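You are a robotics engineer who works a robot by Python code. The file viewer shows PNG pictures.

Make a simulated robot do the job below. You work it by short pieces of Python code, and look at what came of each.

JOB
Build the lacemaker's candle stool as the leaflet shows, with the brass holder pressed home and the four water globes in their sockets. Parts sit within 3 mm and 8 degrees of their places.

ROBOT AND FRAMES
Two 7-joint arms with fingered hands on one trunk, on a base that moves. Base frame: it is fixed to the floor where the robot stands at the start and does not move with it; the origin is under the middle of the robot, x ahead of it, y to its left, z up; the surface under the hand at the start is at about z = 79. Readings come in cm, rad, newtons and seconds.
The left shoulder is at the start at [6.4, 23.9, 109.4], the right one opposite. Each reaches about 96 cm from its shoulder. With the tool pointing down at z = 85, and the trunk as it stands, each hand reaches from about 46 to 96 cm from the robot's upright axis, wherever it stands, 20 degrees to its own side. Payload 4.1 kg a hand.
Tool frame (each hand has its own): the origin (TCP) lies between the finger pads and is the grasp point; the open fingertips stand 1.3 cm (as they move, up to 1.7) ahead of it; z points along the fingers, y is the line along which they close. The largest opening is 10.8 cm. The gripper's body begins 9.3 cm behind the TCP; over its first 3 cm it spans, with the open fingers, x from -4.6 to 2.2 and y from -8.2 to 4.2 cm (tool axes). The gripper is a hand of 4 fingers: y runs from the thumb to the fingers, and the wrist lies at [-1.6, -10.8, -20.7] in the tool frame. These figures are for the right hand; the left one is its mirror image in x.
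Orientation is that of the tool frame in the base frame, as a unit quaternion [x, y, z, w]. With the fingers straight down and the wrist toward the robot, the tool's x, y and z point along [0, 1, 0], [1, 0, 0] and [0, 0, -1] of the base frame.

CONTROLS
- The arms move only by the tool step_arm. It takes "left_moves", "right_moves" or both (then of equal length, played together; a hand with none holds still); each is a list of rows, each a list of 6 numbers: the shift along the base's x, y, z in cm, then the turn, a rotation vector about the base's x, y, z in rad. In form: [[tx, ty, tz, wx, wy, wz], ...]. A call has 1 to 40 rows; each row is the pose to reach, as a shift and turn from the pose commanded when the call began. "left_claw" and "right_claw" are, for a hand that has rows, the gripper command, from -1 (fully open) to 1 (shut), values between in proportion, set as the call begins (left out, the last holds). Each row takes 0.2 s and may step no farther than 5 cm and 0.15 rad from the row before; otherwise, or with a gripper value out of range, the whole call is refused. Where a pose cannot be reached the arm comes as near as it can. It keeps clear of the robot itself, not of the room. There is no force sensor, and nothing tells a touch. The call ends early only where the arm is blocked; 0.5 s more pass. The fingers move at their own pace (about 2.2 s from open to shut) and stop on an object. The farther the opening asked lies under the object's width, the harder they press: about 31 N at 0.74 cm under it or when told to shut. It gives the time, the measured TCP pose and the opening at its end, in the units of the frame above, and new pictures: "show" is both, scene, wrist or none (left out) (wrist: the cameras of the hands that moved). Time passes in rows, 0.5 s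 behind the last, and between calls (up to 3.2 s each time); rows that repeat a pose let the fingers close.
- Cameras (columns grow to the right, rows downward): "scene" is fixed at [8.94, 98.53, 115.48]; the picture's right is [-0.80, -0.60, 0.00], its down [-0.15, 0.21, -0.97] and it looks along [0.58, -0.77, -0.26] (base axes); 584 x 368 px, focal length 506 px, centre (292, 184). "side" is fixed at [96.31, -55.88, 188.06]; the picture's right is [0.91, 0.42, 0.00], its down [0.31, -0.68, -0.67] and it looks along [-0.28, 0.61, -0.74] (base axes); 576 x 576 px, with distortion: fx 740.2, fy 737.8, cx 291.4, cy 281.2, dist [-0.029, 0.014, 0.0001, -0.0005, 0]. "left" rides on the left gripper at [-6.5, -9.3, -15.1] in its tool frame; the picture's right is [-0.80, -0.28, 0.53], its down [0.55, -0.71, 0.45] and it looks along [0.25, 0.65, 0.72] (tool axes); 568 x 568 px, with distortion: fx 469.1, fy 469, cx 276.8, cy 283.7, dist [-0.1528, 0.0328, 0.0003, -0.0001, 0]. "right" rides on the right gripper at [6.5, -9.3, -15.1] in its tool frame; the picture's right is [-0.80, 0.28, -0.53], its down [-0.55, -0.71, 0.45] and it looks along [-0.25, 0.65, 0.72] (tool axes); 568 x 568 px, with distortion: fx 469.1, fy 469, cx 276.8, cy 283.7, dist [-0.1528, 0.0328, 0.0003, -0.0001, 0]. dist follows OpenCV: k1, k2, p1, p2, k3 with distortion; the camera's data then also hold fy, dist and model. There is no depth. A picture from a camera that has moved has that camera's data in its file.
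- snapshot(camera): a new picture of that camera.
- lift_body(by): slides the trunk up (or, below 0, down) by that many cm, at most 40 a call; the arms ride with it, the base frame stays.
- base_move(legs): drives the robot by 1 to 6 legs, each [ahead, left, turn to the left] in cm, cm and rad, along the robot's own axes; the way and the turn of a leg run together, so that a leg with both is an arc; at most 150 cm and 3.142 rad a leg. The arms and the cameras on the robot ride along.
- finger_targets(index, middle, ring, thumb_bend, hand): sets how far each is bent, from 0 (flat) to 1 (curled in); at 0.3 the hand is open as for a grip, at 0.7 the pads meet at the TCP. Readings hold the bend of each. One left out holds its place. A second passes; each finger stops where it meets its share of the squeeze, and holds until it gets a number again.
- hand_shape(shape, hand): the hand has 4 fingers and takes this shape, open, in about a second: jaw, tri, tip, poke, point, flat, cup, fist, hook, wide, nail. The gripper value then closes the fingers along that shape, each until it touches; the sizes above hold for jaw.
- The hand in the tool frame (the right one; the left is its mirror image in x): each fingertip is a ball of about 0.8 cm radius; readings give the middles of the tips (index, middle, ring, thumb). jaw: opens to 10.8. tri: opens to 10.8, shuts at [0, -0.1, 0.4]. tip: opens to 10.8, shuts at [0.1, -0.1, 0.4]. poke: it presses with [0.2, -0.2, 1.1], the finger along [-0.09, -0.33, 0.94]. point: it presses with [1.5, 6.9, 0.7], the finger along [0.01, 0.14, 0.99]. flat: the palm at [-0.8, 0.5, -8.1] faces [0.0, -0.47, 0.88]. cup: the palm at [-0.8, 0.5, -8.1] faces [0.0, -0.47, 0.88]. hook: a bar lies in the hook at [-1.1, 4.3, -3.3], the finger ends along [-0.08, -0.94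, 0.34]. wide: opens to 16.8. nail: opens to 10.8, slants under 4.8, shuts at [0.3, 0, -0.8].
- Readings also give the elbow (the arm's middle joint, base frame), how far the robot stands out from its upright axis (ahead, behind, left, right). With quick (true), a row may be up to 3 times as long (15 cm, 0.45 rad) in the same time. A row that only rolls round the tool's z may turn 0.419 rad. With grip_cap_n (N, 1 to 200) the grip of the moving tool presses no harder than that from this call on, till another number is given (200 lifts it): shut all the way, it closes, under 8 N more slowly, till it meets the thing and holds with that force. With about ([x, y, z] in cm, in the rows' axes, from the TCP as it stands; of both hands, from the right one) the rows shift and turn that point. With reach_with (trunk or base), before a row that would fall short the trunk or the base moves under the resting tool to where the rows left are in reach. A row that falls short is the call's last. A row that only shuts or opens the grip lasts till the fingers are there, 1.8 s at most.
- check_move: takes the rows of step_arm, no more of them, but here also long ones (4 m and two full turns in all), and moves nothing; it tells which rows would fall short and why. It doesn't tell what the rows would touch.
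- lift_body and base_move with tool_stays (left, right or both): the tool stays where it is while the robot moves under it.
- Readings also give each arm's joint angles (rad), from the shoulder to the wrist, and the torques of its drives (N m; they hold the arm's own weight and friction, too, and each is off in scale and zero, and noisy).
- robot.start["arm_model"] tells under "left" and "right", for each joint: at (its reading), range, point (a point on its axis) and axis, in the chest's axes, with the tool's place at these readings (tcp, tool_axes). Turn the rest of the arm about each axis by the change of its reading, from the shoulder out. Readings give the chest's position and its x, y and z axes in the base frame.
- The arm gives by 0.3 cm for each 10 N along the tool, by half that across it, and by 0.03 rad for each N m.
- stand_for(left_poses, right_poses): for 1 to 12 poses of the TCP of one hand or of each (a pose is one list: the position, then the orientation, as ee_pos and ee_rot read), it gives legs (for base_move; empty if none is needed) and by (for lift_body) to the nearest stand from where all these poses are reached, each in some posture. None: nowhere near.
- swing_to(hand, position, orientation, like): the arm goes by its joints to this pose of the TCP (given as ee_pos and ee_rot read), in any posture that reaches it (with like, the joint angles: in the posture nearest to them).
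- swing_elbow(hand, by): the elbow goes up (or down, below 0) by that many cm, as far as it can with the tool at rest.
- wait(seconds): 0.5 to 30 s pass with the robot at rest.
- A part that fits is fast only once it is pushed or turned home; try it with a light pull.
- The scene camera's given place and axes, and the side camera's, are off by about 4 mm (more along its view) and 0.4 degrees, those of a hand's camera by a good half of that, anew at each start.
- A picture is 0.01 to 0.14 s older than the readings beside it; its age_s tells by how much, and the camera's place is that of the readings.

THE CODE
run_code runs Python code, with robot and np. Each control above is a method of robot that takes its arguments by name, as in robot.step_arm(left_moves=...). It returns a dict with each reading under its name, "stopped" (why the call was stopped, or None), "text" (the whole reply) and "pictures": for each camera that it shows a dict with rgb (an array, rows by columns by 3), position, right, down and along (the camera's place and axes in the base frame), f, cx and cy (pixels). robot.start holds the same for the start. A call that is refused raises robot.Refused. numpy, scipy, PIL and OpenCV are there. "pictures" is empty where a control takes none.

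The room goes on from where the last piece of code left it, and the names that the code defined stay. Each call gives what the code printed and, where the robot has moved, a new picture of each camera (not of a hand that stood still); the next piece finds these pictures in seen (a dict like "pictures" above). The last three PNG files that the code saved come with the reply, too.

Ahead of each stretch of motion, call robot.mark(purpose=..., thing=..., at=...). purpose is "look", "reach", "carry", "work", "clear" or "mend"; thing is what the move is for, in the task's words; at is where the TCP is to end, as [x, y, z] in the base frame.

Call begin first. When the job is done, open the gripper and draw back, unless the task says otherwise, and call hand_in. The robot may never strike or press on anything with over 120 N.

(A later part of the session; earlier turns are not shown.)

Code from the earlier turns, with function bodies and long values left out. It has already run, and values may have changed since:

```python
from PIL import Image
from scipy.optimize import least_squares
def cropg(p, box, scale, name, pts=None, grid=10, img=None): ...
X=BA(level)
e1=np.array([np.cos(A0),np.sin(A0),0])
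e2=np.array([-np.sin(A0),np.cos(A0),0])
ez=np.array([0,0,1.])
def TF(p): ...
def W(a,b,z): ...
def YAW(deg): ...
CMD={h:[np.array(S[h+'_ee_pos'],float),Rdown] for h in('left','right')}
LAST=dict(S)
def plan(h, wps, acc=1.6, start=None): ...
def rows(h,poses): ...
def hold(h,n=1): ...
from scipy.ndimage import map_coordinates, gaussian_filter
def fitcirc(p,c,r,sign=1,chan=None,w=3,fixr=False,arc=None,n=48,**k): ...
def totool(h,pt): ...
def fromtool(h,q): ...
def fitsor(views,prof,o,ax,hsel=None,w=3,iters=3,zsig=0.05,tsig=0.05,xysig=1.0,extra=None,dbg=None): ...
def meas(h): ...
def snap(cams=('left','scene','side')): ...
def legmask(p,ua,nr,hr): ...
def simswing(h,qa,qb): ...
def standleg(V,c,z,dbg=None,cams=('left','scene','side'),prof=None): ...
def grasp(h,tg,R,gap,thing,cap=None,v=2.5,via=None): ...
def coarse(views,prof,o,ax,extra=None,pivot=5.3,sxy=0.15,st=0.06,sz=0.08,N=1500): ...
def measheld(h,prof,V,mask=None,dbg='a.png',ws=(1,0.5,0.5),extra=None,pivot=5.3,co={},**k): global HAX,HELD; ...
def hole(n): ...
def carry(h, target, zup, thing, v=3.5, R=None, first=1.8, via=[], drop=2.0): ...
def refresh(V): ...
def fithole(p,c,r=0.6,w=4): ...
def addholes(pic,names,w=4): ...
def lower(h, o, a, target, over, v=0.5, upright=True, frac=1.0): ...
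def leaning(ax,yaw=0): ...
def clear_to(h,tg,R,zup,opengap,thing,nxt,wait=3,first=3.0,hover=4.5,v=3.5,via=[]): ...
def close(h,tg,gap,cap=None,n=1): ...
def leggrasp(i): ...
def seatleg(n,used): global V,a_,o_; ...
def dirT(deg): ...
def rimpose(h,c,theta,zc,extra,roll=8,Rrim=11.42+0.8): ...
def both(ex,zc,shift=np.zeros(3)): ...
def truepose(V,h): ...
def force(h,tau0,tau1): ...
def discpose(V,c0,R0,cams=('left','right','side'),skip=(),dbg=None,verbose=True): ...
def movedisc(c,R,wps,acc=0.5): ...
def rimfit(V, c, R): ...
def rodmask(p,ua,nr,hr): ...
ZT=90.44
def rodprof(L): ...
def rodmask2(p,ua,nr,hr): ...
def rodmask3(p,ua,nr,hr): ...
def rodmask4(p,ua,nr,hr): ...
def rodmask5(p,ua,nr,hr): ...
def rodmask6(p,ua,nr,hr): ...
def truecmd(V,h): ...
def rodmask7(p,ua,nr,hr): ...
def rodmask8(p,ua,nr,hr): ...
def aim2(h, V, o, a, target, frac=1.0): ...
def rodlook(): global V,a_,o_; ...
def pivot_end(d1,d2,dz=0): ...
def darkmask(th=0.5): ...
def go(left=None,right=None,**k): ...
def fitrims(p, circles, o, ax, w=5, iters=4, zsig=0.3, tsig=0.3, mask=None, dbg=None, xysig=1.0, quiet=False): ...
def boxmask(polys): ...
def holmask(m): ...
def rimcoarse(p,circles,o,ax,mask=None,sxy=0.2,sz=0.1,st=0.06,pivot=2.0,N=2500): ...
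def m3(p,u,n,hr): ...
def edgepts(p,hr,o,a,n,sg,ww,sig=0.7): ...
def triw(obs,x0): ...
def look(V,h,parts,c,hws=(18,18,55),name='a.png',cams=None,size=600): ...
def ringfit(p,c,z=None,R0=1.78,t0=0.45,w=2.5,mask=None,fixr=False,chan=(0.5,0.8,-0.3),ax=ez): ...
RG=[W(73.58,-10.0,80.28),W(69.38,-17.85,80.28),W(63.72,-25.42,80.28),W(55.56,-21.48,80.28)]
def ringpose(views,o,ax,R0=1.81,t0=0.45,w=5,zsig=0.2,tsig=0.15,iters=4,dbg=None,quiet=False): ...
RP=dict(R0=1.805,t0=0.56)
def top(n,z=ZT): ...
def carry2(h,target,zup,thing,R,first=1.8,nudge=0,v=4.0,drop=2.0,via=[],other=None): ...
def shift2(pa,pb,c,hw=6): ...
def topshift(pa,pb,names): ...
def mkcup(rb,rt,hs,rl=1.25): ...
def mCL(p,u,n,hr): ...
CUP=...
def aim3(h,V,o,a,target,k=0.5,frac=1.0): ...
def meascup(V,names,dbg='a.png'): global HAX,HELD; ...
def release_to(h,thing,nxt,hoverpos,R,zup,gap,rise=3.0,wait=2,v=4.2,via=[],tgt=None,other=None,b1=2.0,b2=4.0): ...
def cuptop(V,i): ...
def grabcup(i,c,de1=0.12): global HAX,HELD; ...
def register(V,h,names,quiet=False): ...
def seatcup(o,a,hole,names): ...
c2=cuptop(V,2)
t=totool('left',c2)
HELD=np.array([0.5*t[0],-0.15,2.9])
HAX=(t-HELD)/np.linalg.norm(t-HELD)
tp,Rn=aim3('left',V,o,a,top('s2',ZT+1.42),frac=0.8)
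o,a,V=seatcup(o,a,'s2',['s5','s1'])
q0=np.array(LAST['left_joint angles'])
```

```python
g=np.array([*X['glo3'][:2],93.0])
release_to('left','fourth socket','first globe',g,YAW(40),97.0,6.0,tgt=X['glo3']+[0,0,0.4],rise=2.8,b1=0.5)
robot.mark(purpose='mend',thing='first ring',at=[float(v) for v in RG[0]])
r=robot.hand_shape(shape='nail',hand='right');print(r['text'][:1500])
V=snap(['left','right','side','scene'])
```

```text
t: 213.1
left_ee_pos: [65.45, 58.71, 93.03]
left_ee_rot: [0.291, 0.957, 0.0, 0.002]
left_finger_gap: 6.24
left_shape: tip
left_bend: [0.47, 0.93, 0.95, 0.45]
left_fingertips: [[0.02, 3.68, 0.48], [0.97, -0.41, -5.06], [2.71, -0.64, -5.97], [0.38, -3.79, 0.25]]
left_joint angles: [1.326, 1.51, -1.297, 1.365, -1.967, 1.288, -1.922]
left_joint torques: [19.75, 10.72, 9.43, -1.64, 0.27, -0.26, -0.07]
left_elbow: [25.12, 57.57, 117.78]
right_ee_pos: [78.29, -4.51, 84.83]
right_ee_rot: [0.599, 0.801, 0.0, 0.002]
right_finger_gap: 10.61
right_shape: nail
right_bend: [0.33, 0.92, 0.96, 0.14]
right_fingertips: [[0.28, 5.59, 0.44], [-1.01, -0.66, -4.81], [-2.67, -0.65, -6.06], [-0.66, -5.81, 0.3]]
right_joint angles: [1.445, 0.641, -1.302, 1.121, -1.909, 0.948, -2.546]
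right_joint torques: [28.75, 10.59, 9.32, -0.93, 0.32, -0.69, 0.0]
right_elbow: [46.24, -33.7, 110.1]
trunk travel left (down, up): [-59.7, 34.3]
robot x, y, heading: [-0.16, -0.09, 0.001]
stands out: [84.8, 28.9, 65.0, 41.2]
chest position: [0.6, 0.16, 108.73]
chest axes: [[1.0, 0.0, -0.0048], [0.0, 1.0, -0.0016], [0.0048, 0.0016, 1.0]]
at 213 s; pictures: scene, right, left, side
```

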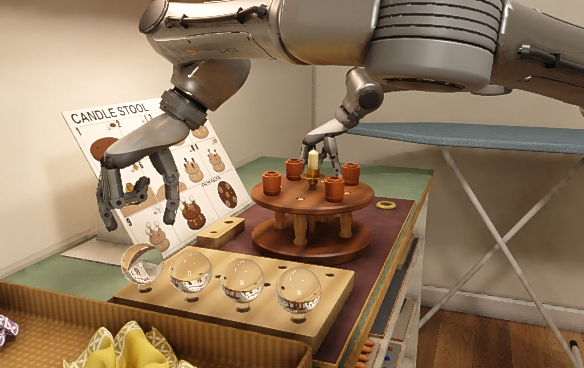

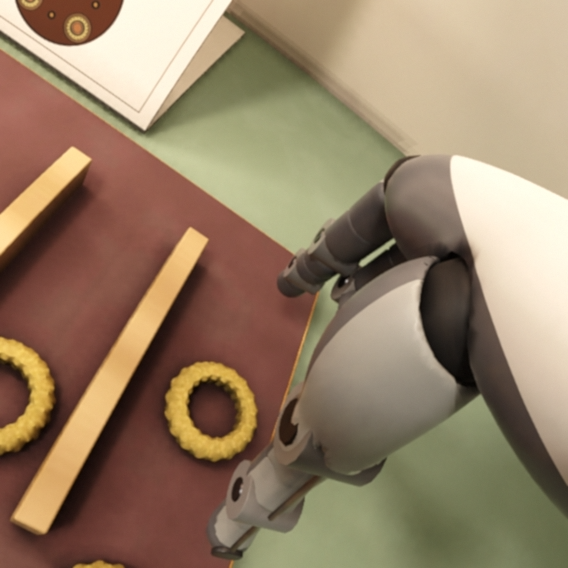

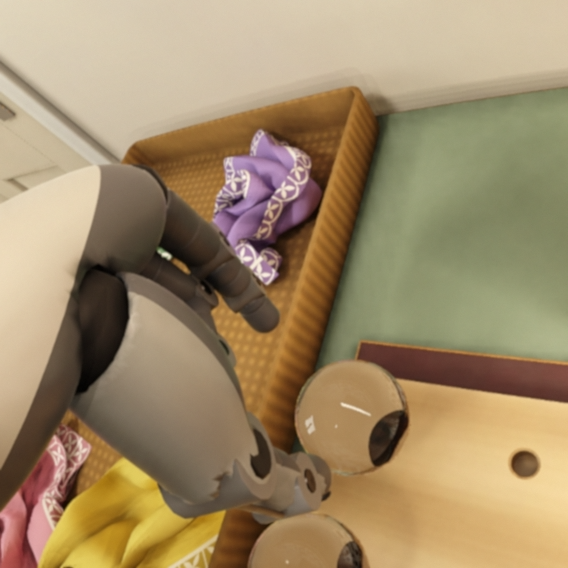

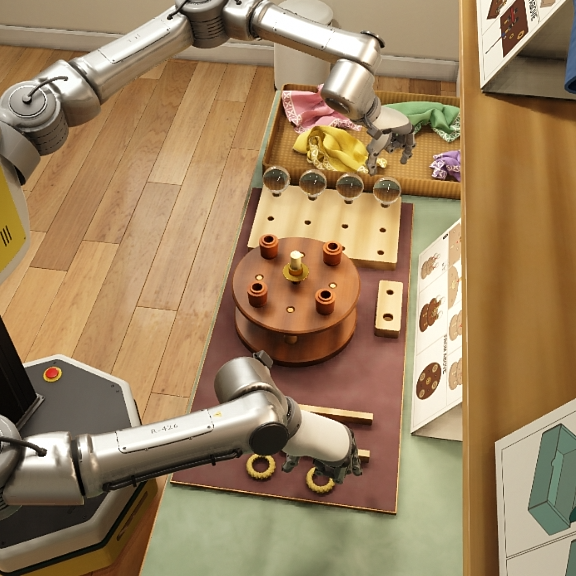

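```python
LAST=dict(LAST,**r)
tg=W(73.62,-26.42,82.5)
ps=plan('right',[(tg,YAW(0),0.6)]);print(len(ps))
go(right=ps+[ps[-1]]*max(0,6-len(ps)),rgap=4.8,cap=6)
V=snap(['left','right','side','scene'])
o,a=ringpose([(V['right'],1)],RG[0]+[0,0,0.08],ez,w=8,zsig=0.02,tsig=0.02,**RP);print(totool('right',o))
Image.fromarray(np.hstack([cropg(V['right'],(160,270,380,490),4,None),cropg(V['side'],(290,430,370,510),11,None)])).save('a.png')
```

```text
4
t 214.8 rows 6
right table [ 73.41 -26.45  82.64] err [-0.21 -0.03  0.14] rot err deg [-0.18 -0.14 -0.03] gap 4.87
   tips [[-0.01, 3.14, -0.72], [-1.07, -0.44, -5.1], [-2.64, -0.65, -6.0], [-0.22, -3.33, -0.7]] torq [27.71, 10.66, 8.97, -0.18, 0.17, -0.6, -0.09]
ring [ 73.49 -26.38  80.36] tilt [ 1.31 -1.27] res 0.51 [145]
[0.18 0.02 2.29]
at 215 s; pictures: scene, right, side, a.png
```

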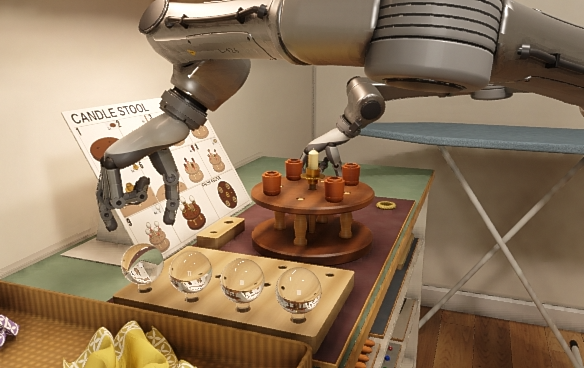

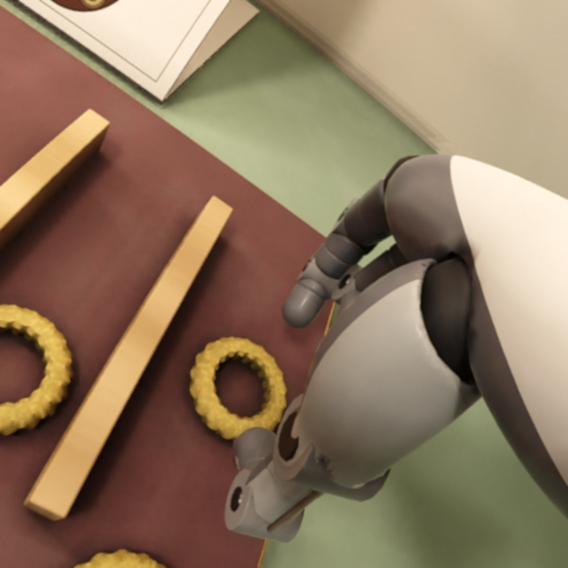

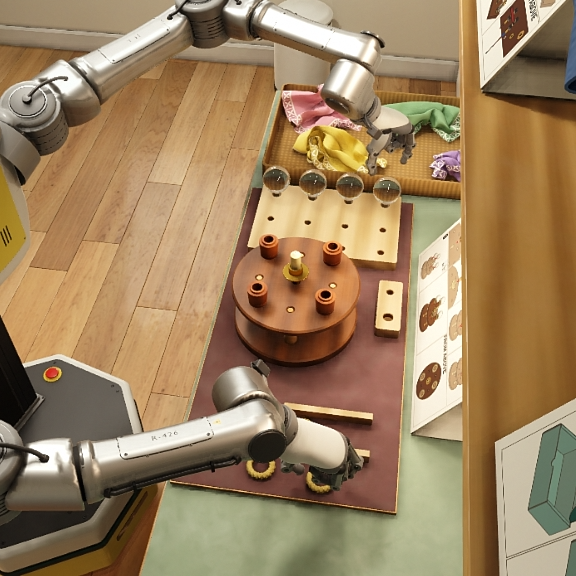

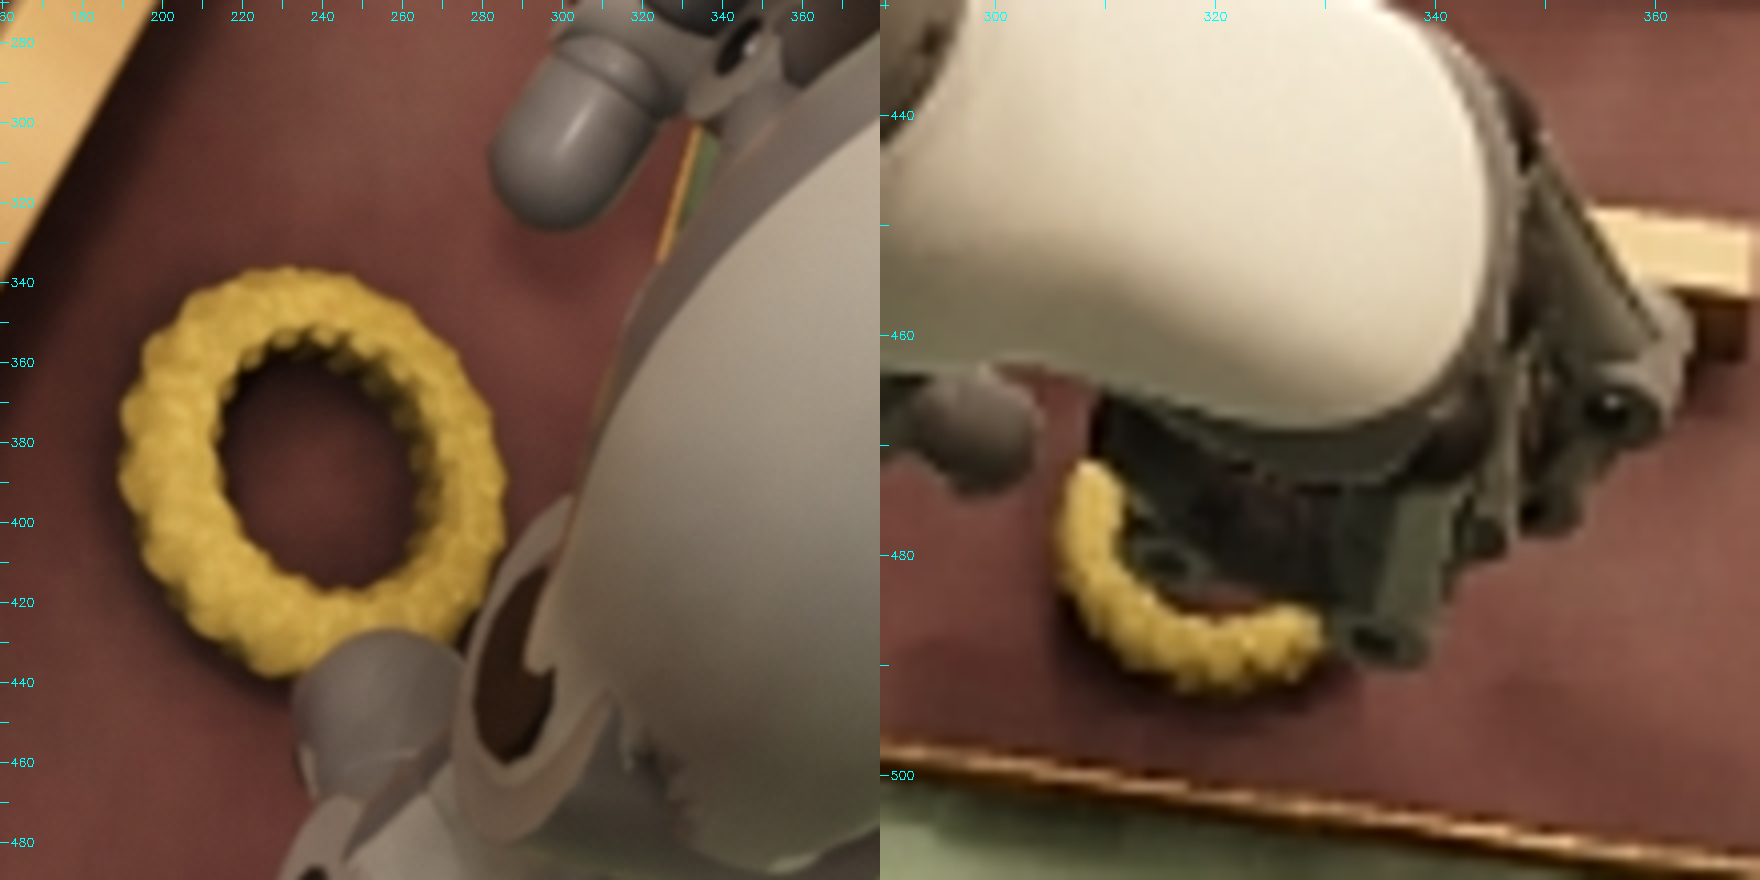

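```python
tauR=np.array(LAST['right_joint torques'])
d=CMD['right'][1].apply([0.18+0.115,0.02+0.095,0]);d[2]=0
tg=CMD['right'][0]+d;tg[2]=79.72
go(right=plan('right',[(np.array([tg[0],tg[1],81.3]),None,0.7,0.2),(tg,None,0.6)]))
V=snap(['right','side'])
print(force('right',tauR,LAST['right_joint torques']),TF(meas('right')[0]))
o,a=ringpose([(V['right'],1)],RG[0]+[0,0,0.08],ez,w=8,zsig=0.3,tsig=0.05,**RP);print(totool('right',o))
Image.fromarray(np.hstack([cropg(V['right'],(160,270,380,490),4,None),cropg(V['side'],(280,440,360,520),11,None)])).save('a.png')
```

```text
t 216.1 rows 5
right table [ 73.62 -26.33  79.9 ] err [-0.12 -0.21  0.18] rot err deg [-0.11 -0.23 -0.19] gap 4.79
   tips [[-0.12, 3.1, -0.83], [-0.86, -0.4, -5.14], [-2.64, -0.65, -6.0], [-0.19, -3.2, -0.87]] torq [25.45, 10.16, 6.87, 0.35, 0.27, -0.2, -0.01]
[-2.2  -0.07 -2.82] [ 73.87 -26.24  80.07]
ring [ 73.76 -26.37  80.17] tilt [-0.45 -2.24] res 0.42 [95]
[-0.13 -0.1  -0.1 ]
at 216 s; pictures: scene, right, side, a.png
```

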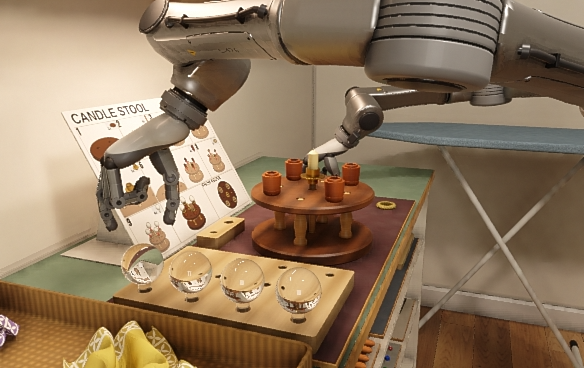

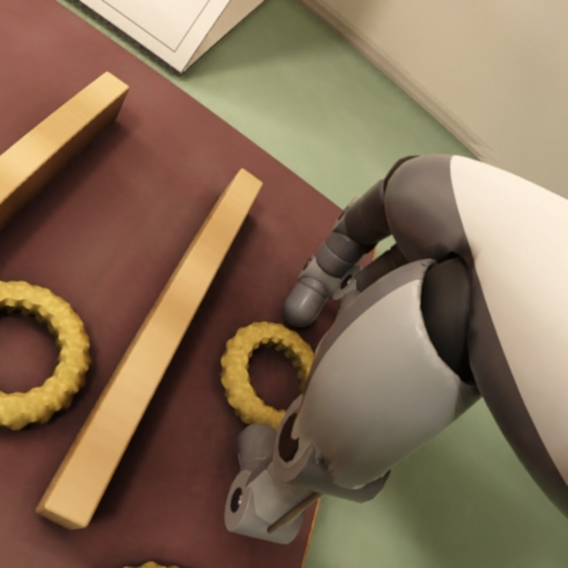

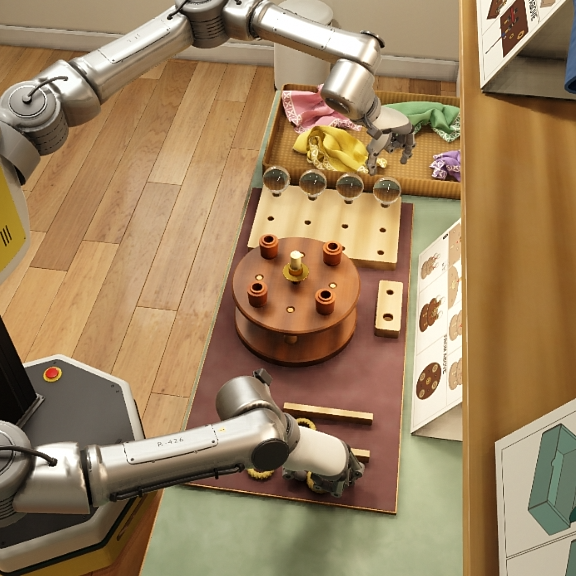

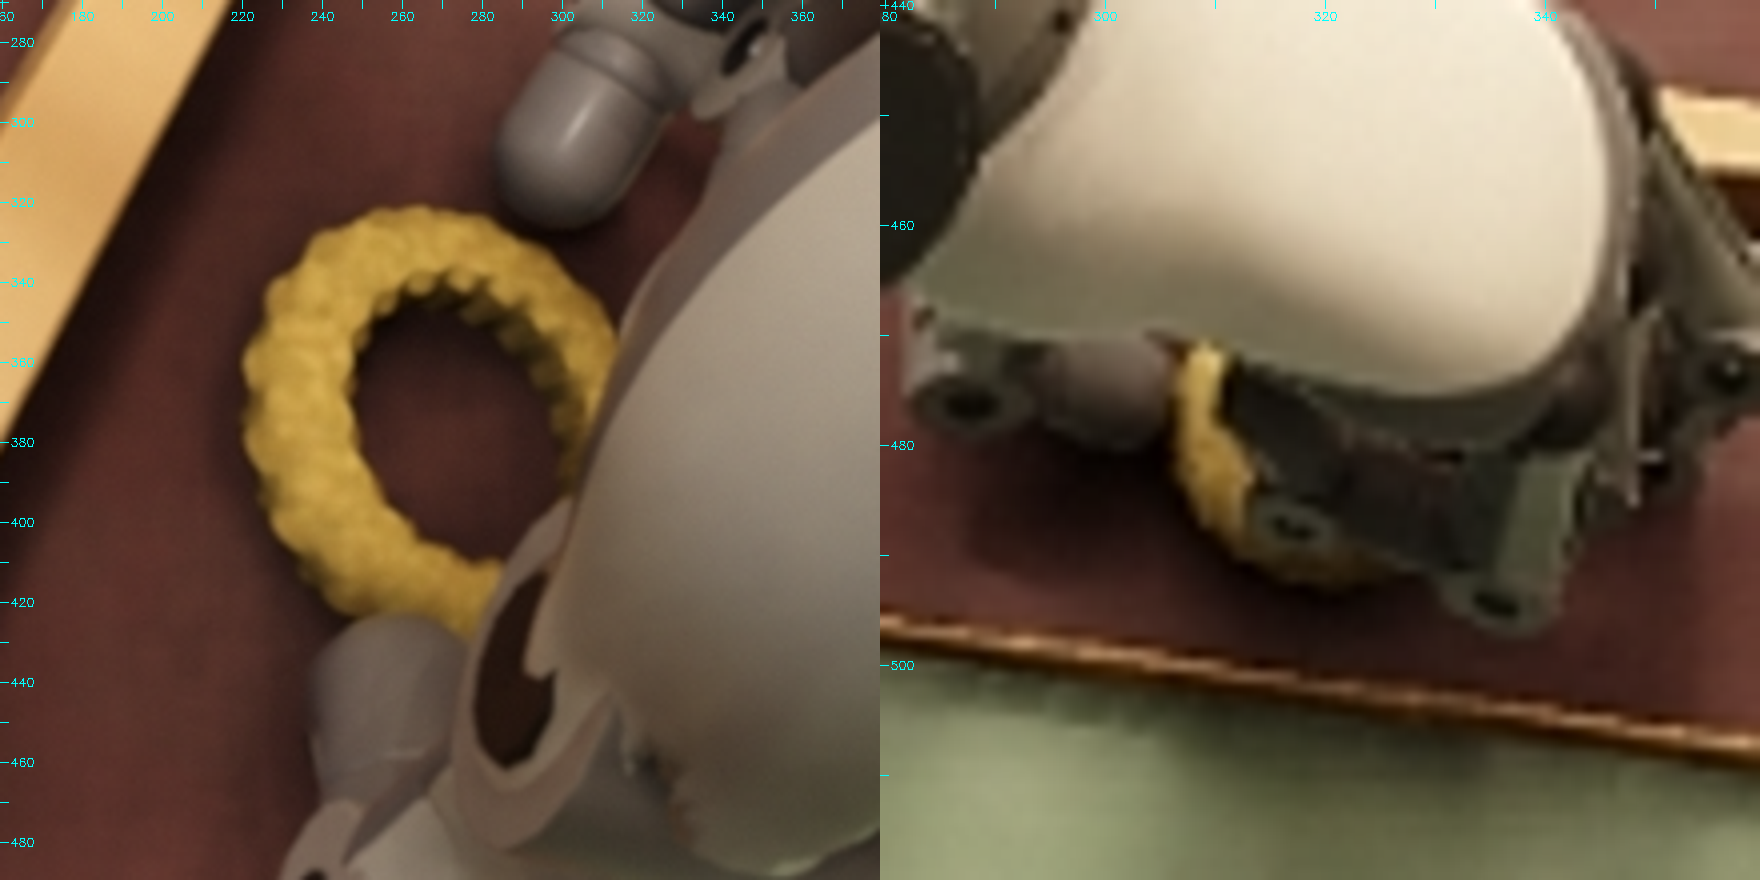

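```python
go(right=hold('right',1),rgap=0,cap=5)
V=snap(['right','side'])
print(force('right',tauR,LAST['right_joint torques']),TF(meas('right')[0]))
o,a=ringpose([(V['right'],1)],RG[0]+[0,0,0.08],ez,w=8,zsig=0.3,tsig=0.1,**RP);print(totool('right',o))
Image.fromarray(np.hstack([cropg(V['right'],(160,270,380,490),4,None),cropg(V['side'],(280,440,360,520),11,None)])).save('a.png')
```

```text
t 216.8 rows 1
right table [ 73.62 -26.32  79.88] err [-0.12 -0.2   0.16] rot err deg [-0.14 -0.39 -0.03] gap 4.0
   tips [[0.1, 2.66, -0.81], [-0.86, -0.4, -5.14], [-2.64, -0.65, -6.0], [-0.08, -2.85, -0.93]] torq [26.13, 9.12, 6.63, 0.24, 0.26, -0.16, -0.13]
[-0.55  0.98 -3.36] [ 73.88 -26.24  80.04]
ring [ 73.98 -26.35  80.13] tilt [-0.7  -2.58] res 0.5 [83]
[-0.12  0.1  -0.09]
at 217 s; pictures: scene, right, side, a.png
```

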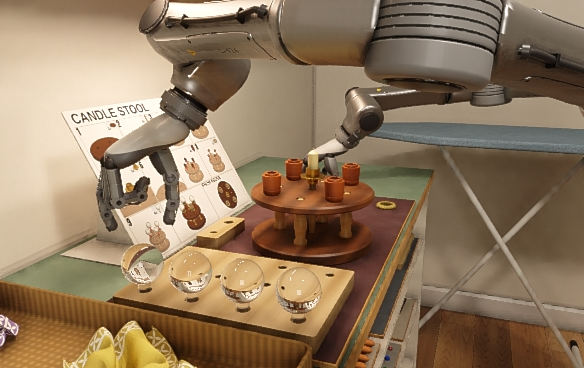

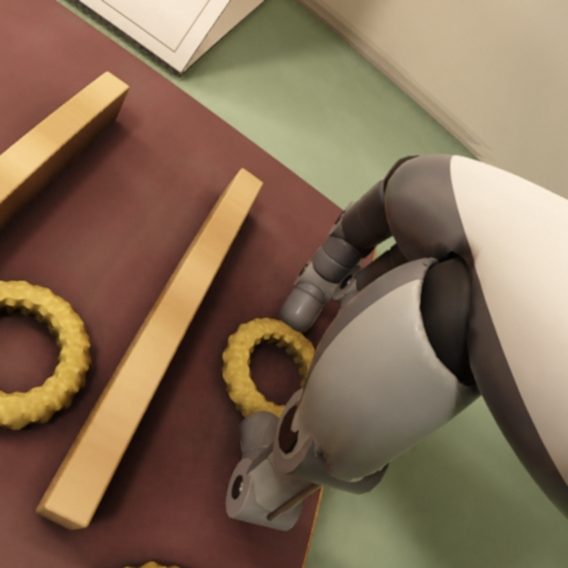

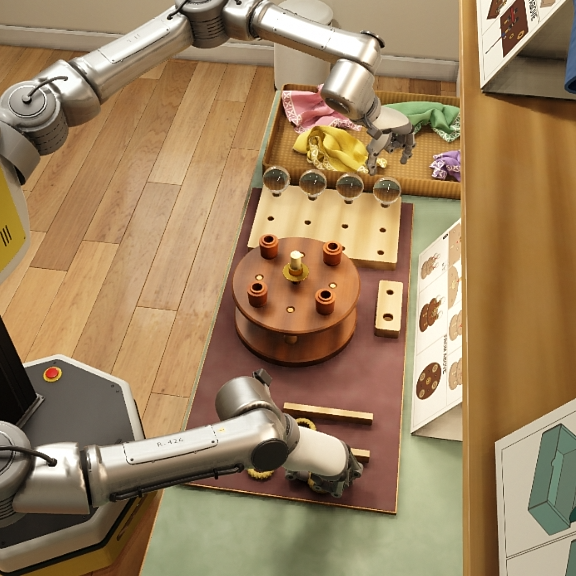

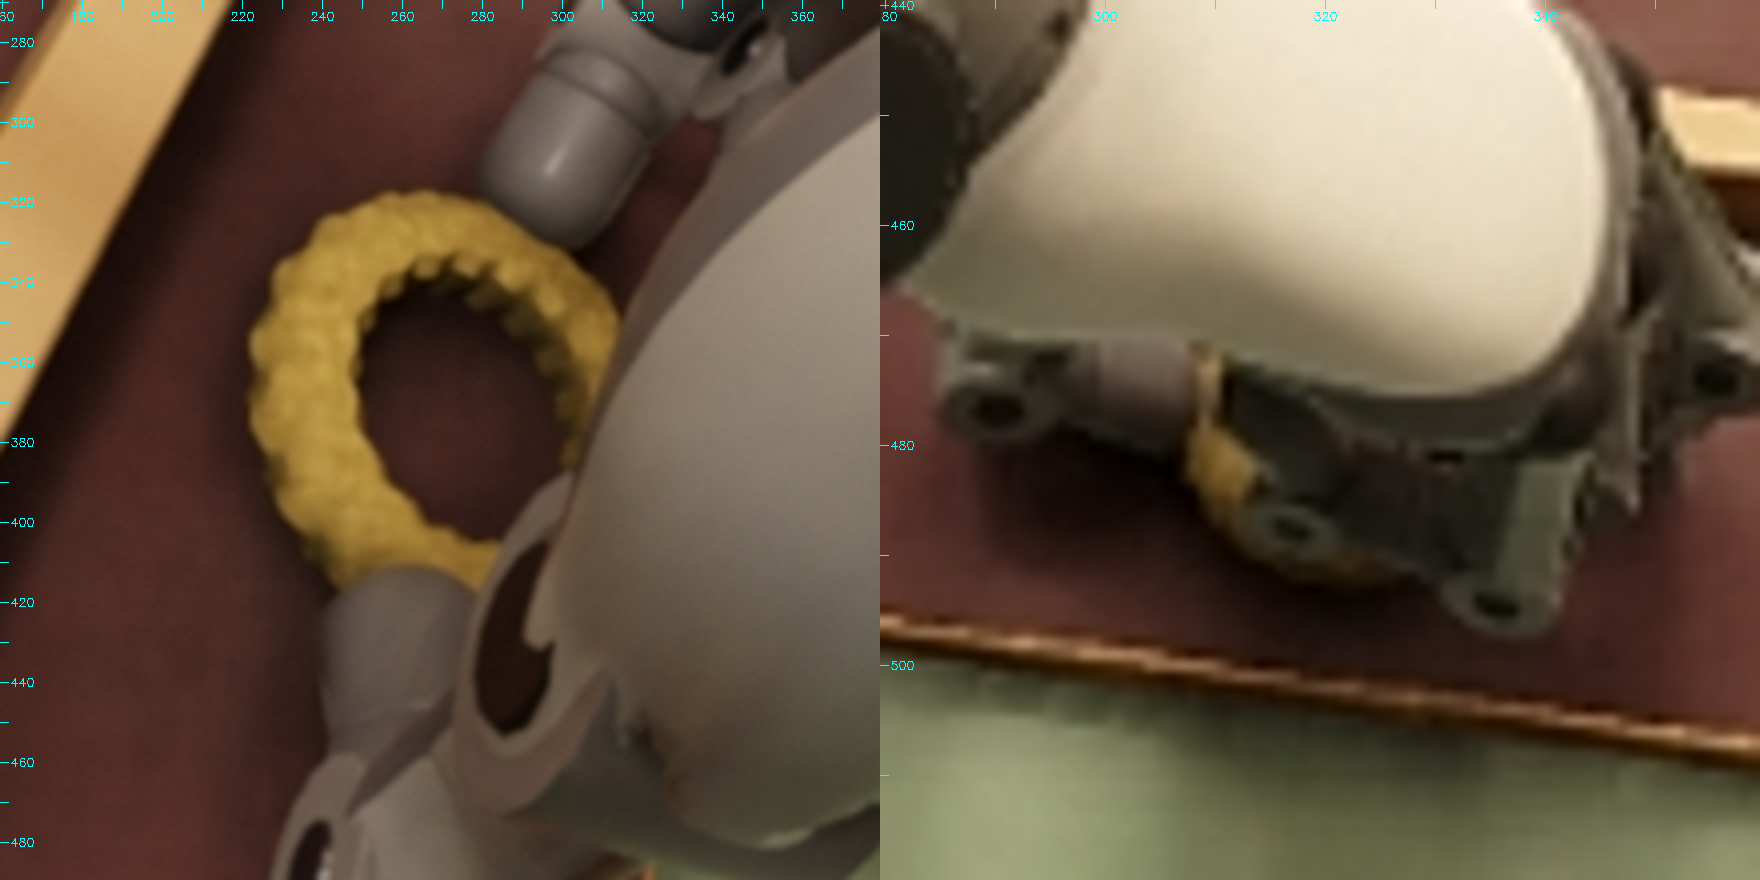

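```python
Vg=V
robot.mark(purpose='carry',thing='first ring',at=[float(v) for v in top('s2',94.3)])
go(right=plan('right',[(CMD['right'][0]+[0,0,1.5],None,0.6)]))
V=snap(['right','side'])
o,a=ringpose([(V['right'],1)],fromtool('right',[-0.1,0.1,-0.1]),ez,w=8,zsig=0.3,tsig=0.1,**RP);print(totool('right',o))
Image.fromarray(np.hstack([cropg(Vg['right'],(200,290,340,430),6.3,None),cropg(V['right'],(200,290,340,430),6.3,None)])).save('a.png')
```

```text
t 217.9 rows 3
right table [ 73.55 -26.14  81.22] err [-0.19 -0.01  0.  ] rot err deg [-0.18 -0.14 -0.03] gap 3.65
   tips [[0.1, 2.66, -0.83], [-0.92, -0.44, -6.07], [-2.67, -0.6, -6.8], [-0.05, -2.66, -0.87]] torq [28.02, 9.85, 7.98, -0.49, 0.23, -0.56, 0.03]
ring [ 73.75 -26.22  81.48] tilt [ 1.63 -2.87] res 0.49 [92]
[-0.08  0.03 -0.08]
at 218 s; pictures: scene, right, side, a.png
```

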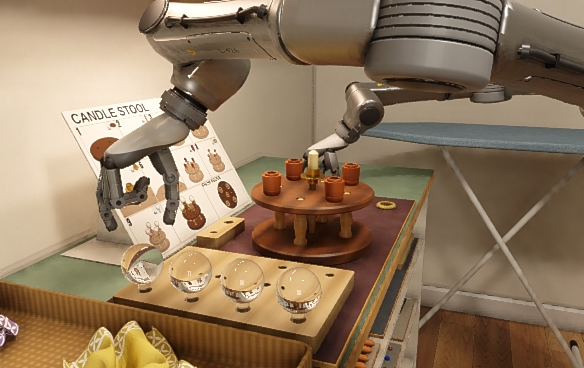

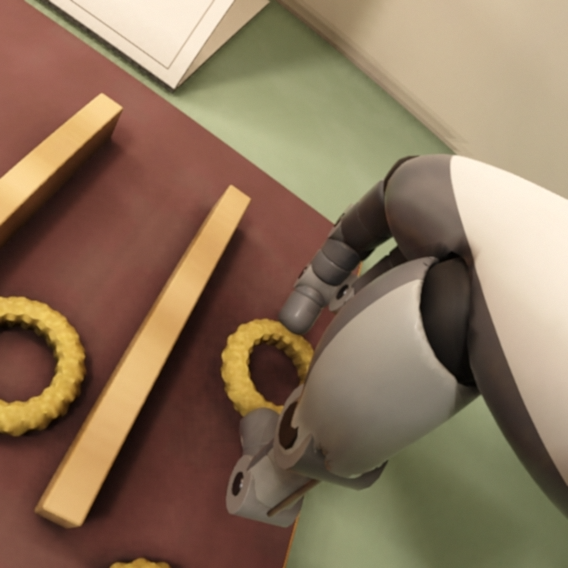

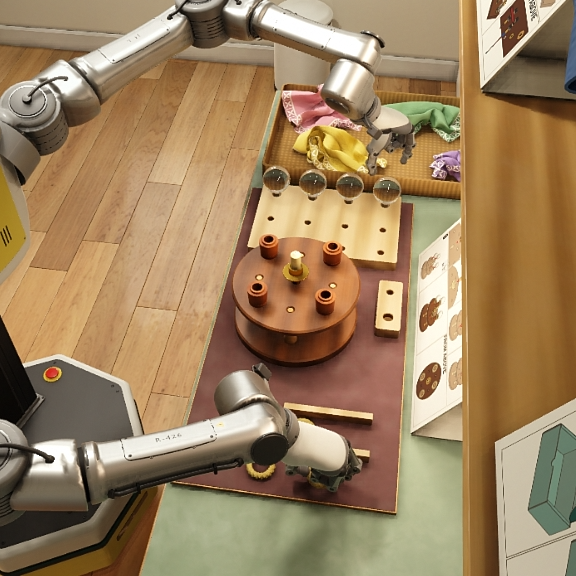

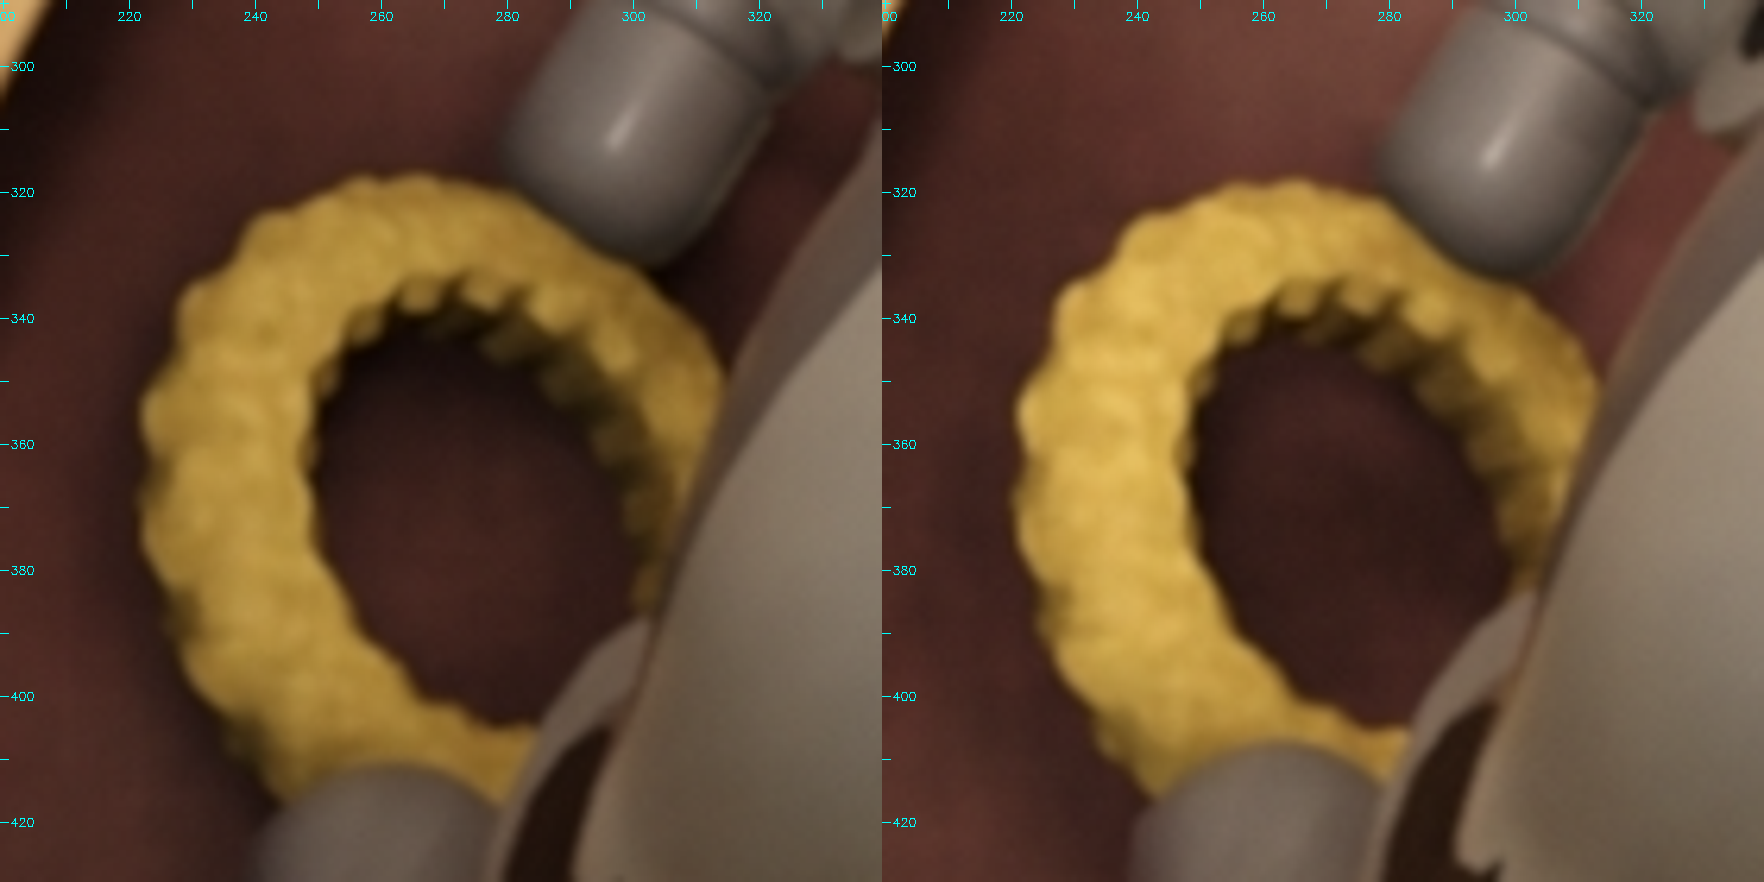

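```python
Vg=V
go(right=plan('right',[(CMD['right'][0]+[0,0,2.2],None,0.8)]))
V=snap(['right','side'])
o,a=ringpose([(V['right'],1)],fromtool('right',[-0.1,0.1,-0.1]),ez,w=8,zsig=0.3,tsig=0.1,**RP);print(totool('right',o))
def imshift(pa,pb,u,hw=10):
    A=gaussian_filter(np.log(pa['rgb'].astype(float)[...,1]+30),1.0);B=gaussian_filter(np.log(pb['rgb'].astype(float)[...,1]+30),1.0)
    yy,xx=np.mgrid[-hw:hw+1,-hw:hw+1];a=map_coordinates(A,[yy+u[1],xx+u[0]],order=3).ravel()
    f=lambda x: map_coordinates(B,[yy+u[1]+x[1],xx+u[0]+x[0]],order=3).ravel()*(1+x[2])+x[3]-a
    return least_squares(f,[0,0,0,0.]).x[:2]
for u in((265,337),(290,342),(228,350),(240,328),(262,410),(297,312)): print(u,imshift(Vg['right'],V['right'],u))
Image.fromarray(np.hstack([cropg(Vg['right'],(200,290,340,430),6.3,None),cropg(V['right'],(200,290,340,430),6.3,None)])).save('a.png')
```

```text
t 218.9 rows 3
right table [ 73.68 -26.11  83.36] err [-0.05  0.01 -0.06] rot err deg [-0.18 -0.14 -0.03] gap 3.66
   tips [[0.1, 2.66, -0.83], [-0.89, -0.26, -6.16], [-2.64, -0.61, -6.92], [-0.05, -2.66, -0.87]] torq [28.53, 10.37, 8.66, -0.95, 0.22, -0.6, -0.17]
ring [ 73.81 -26.33  83.38] tilt [-0.09 -0.19] res 0.59 [109]
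[-0.15  0.15  0.07]
(265, 337) [-0.72 -0.26]
(290, 342) [-1.22  0.64]
(228, 350) [-0.49  0.01]
(240, 328) [-0.72  0.19]
(262, 410) [-0.64 -0.17]
(297, 312) [-1.38 -0.01]
at 219 s; pictures: scene, right, side, a.png
```

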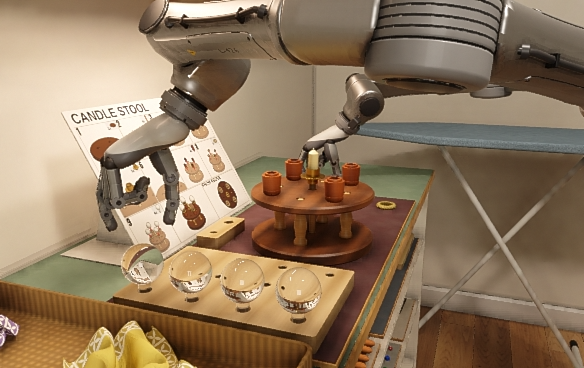

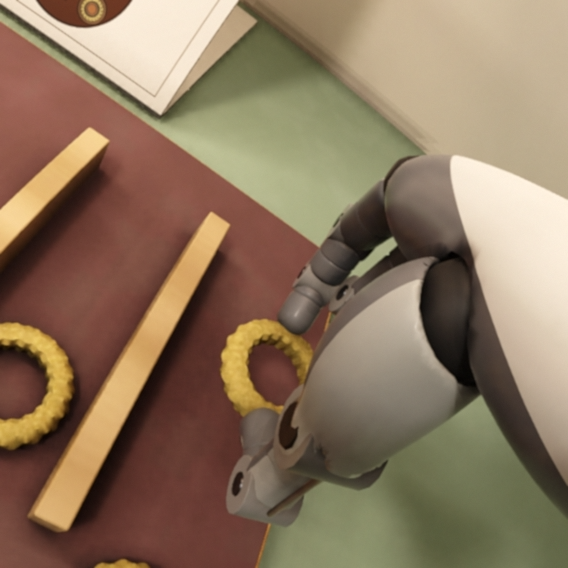

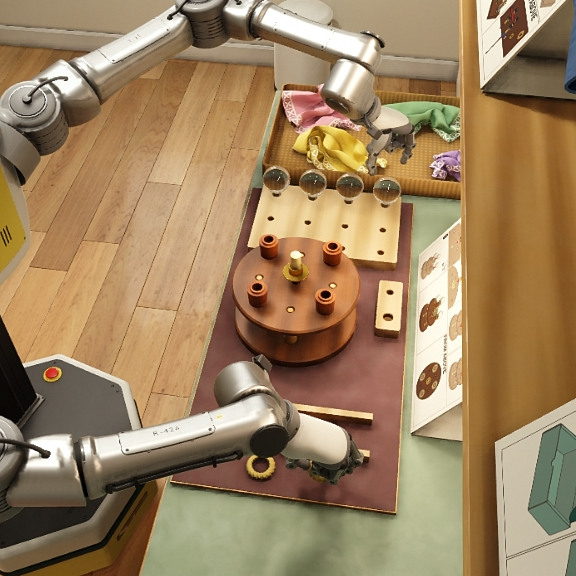

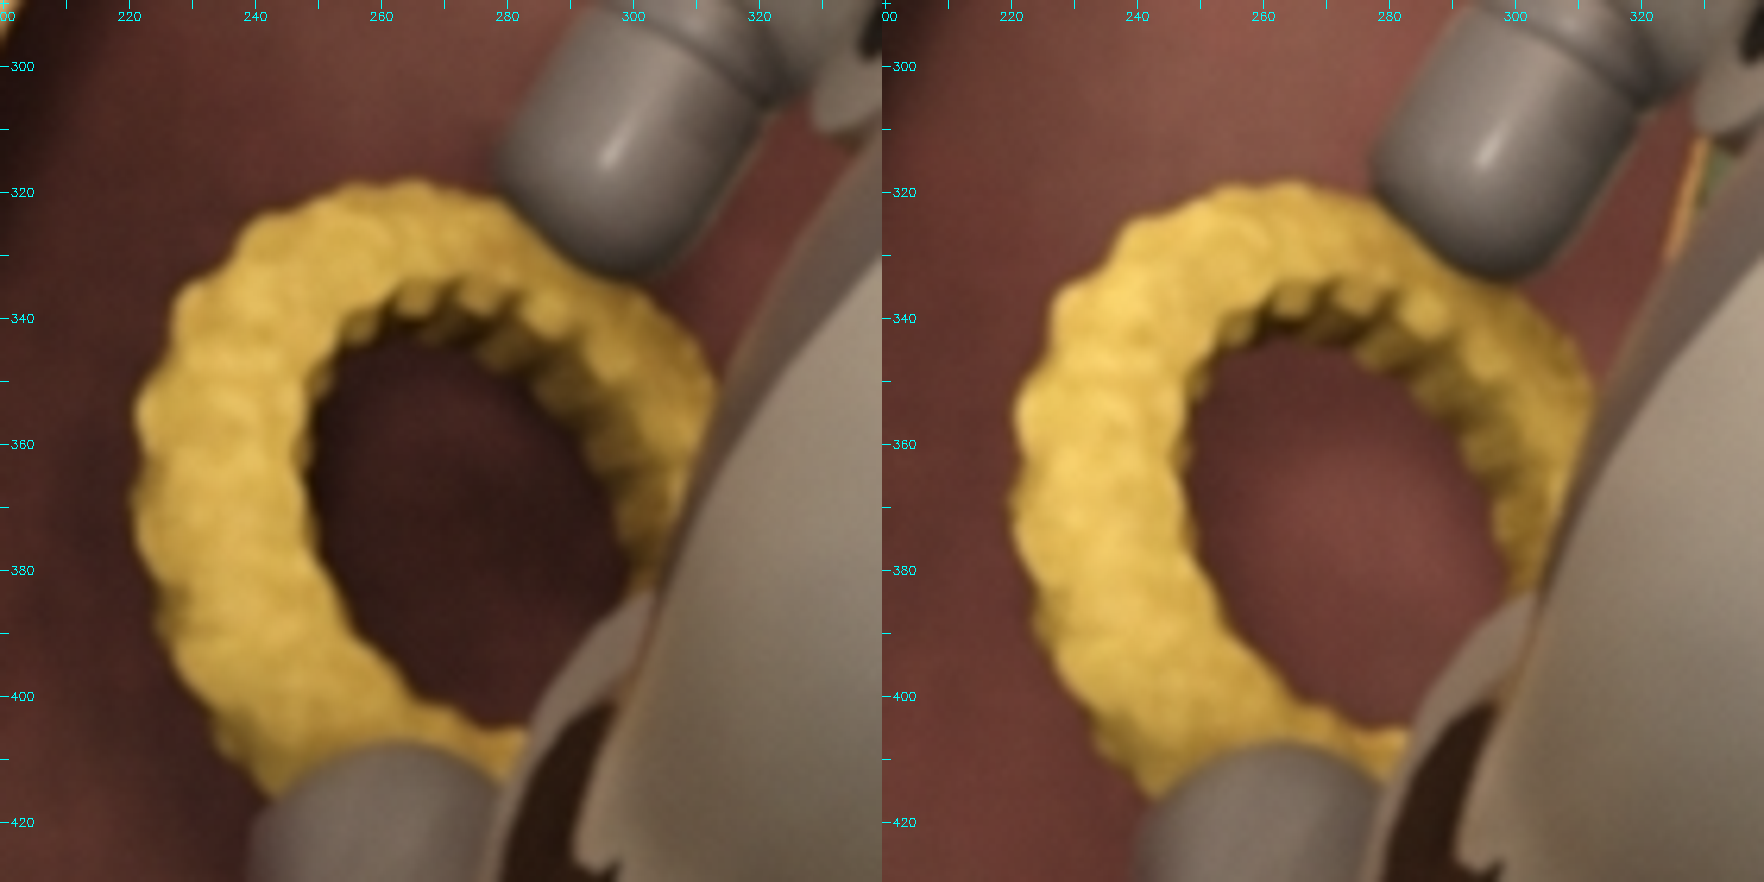

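```python
V=snap(['side','scene','left'])
CT={}
for n in('s0','s2','s6','s8'):
    c0=top(n,ZT+4.05)
    s=fitcirc(V['side'],c0,0.88,sign=1,w=2)
    o_,a_=fitsor([(V['scene'],lambda p,u,n_,hr:hr[:,0]>0.2,1),(V['side'],lambda p,u,n_,hr:hr[:,0]>0.2,1)],CUP[3:],top(n),ez,w=2,zsig=0.03,tsig=0.005)
    print(n,TF(c0),TF(s[0]),np.round(s[1:],2));CT[n]=(c0+s[0]+o_+4.05*a_)/3;CT[n][2]=ZT+4.05
print({k:TF(v) for k,v in CT.items()})
HELD=np.array([-0.1,0.05,-0.15]);HAX=np.array([0,0,-1.])
p0,r0=CMD['right'];R=YAW(0)
tp=np.array([*CT['s8'][:2],95.7])-R.apply(HELD)+0.12*e1-[0,0,0.08]
ps=plan('right',[(np.array([p0[0],p0[1],96.0])+4*e2,R,3.6,5),(tp+[0,0,1.2],R,3.6,1.5),(tp,R,1.5)])
for q in ps: print(TF(q[0]))
```

```text
fit: origin [58.97 11.74 90.32] shift [-0.07 -0.   -0.12] tilt deg [-0.05 -0.02] med res 0.21 n [106, 127]
s0 [59.04 11.75 94.49] [58.98 11.77 94.49] [0.82 0.01]
fit: origin [70.58 11.76 90.29] shift [-0.06  0.01 -0.15] tilt deg [0.02 0.01] med res 0.14 n [101, 106]
s2 [70.64 11.75 94.49] [70.58 11.71 94.49] [0.83 0.01]
fit: origin [58.95  0.22 90.25] shift [-0.09  0.06 -0.19] tilt deg [0.02 0.03] med res 0.19 n [99, 110]
s6 [59.04  0.15 94.49] [58.98  0.11 94.49] [0.83 0.01]
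fit: origin [70.64  0.16 90.36] shift [-0.    0.01 -0.08] tilt deg [-0.04  0.  ] med res 0.22 n [92, 117]
s8 [70.64  0.15 94.49] [70.65  0.14 94.49] [0.83 0.01]
{'s0': array([59.  , 11.75, 94.49]), 's2': array([70.6 , 11.74, 94.49]), 's6': array([58.99,  0.16, 94.49]), 's8': array([70.64,  0.15, 94.49])}
[ 73.74 -25.78  84.52]
[ 73.74 -25.01  86.92]
[ 73.74 -24.    90.09]
[ 73.7  -22.77  93.17]
[ 73.47 -20.36  95.41]
[ 73.06 -17.17  96.15]
[ 72.62 -13.86  96.25]
[ 72.17 -10.56  96.35]
[71.73 -7.26 96.45]
[71.28 -3.98 96.54]
[70.93 -1.38 96.62]
[70.73  0.11 96.16]
[70.71  0.25 95.47]
at 219 s; pictures: none, as the robot has not moved
```

```python
robot.mark(purpose='carry',thing='first ring',at=[float(v) for v in tp-[0,0,1.1]])
go(right=ps)
def measring(V,cup,names,dbg='a.png'):
    global HELD,HAX
    register(V,'right',names);pR,RR=truecmd(V,'right')
    o,a=ringpose([(V['right'],1),(V['scene'],1.5),(V['side'],1.5)],pR+RR.apply(HELD),RR.apply(HAX),w=7,zsig=0.2,tsig=0.08,dbg=dbg,**RP)
    HELD=RR.inv().apply(o-pR);HAX=RR.inv().apply(a);print('in tool',HELD,HAX,'cup',TF(CT[cup]))
    return o,a
V=snap(['right','side','scene']);o,a=measring(V,'s8',['s5','s7'])
look(V,'right',[(CUP[3:],CT['s8']-4.05*ez,ez)],CT['s8']+0.3*ez,hws=(24,24,75),name='b.png')
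```

```text
t 222.0 rows 13
right table [70.46  0.41 95.64] err [-0.25  0.16  0.17] rot err deg [-0.34 -0.11 -0.19] gap 3.62
   tips [[0.05, 2.56, -0.77], [-0.89, -0.26, -6.16], [-2.64, -0.61, -6.92], [-0.07, -2.64, -0.88]] torq [26.0, 12.34, 8.53, -2.59, -0.06, -0.51, -0.13]
  s5 [-0.01 -0.01] 0.77 0.07;  s7 [-0.06  0.09] 0.68 0.29;registered on ['s5', 's7'] [ 0.04 -0.02 -0.  ] [-0.03  0.01  0.08] res 2.0
right true-cmd [-0.1  -0.04  0.19] [-0.13 -0.09 -0.  ] read-cmd [-0.13 -0.02  0.16]
ring [70.59  0.29 95.81] tilt [ 3.22 -8.15] res 0.71 [88, 97, 26]
in tool [ 0.08 -0.02 -0.15] [-0.14  0.06 -0.99] cup [70.64  0.15 94.49]
at 222 s; pictures: scene, right, side, a.png, b.png
```

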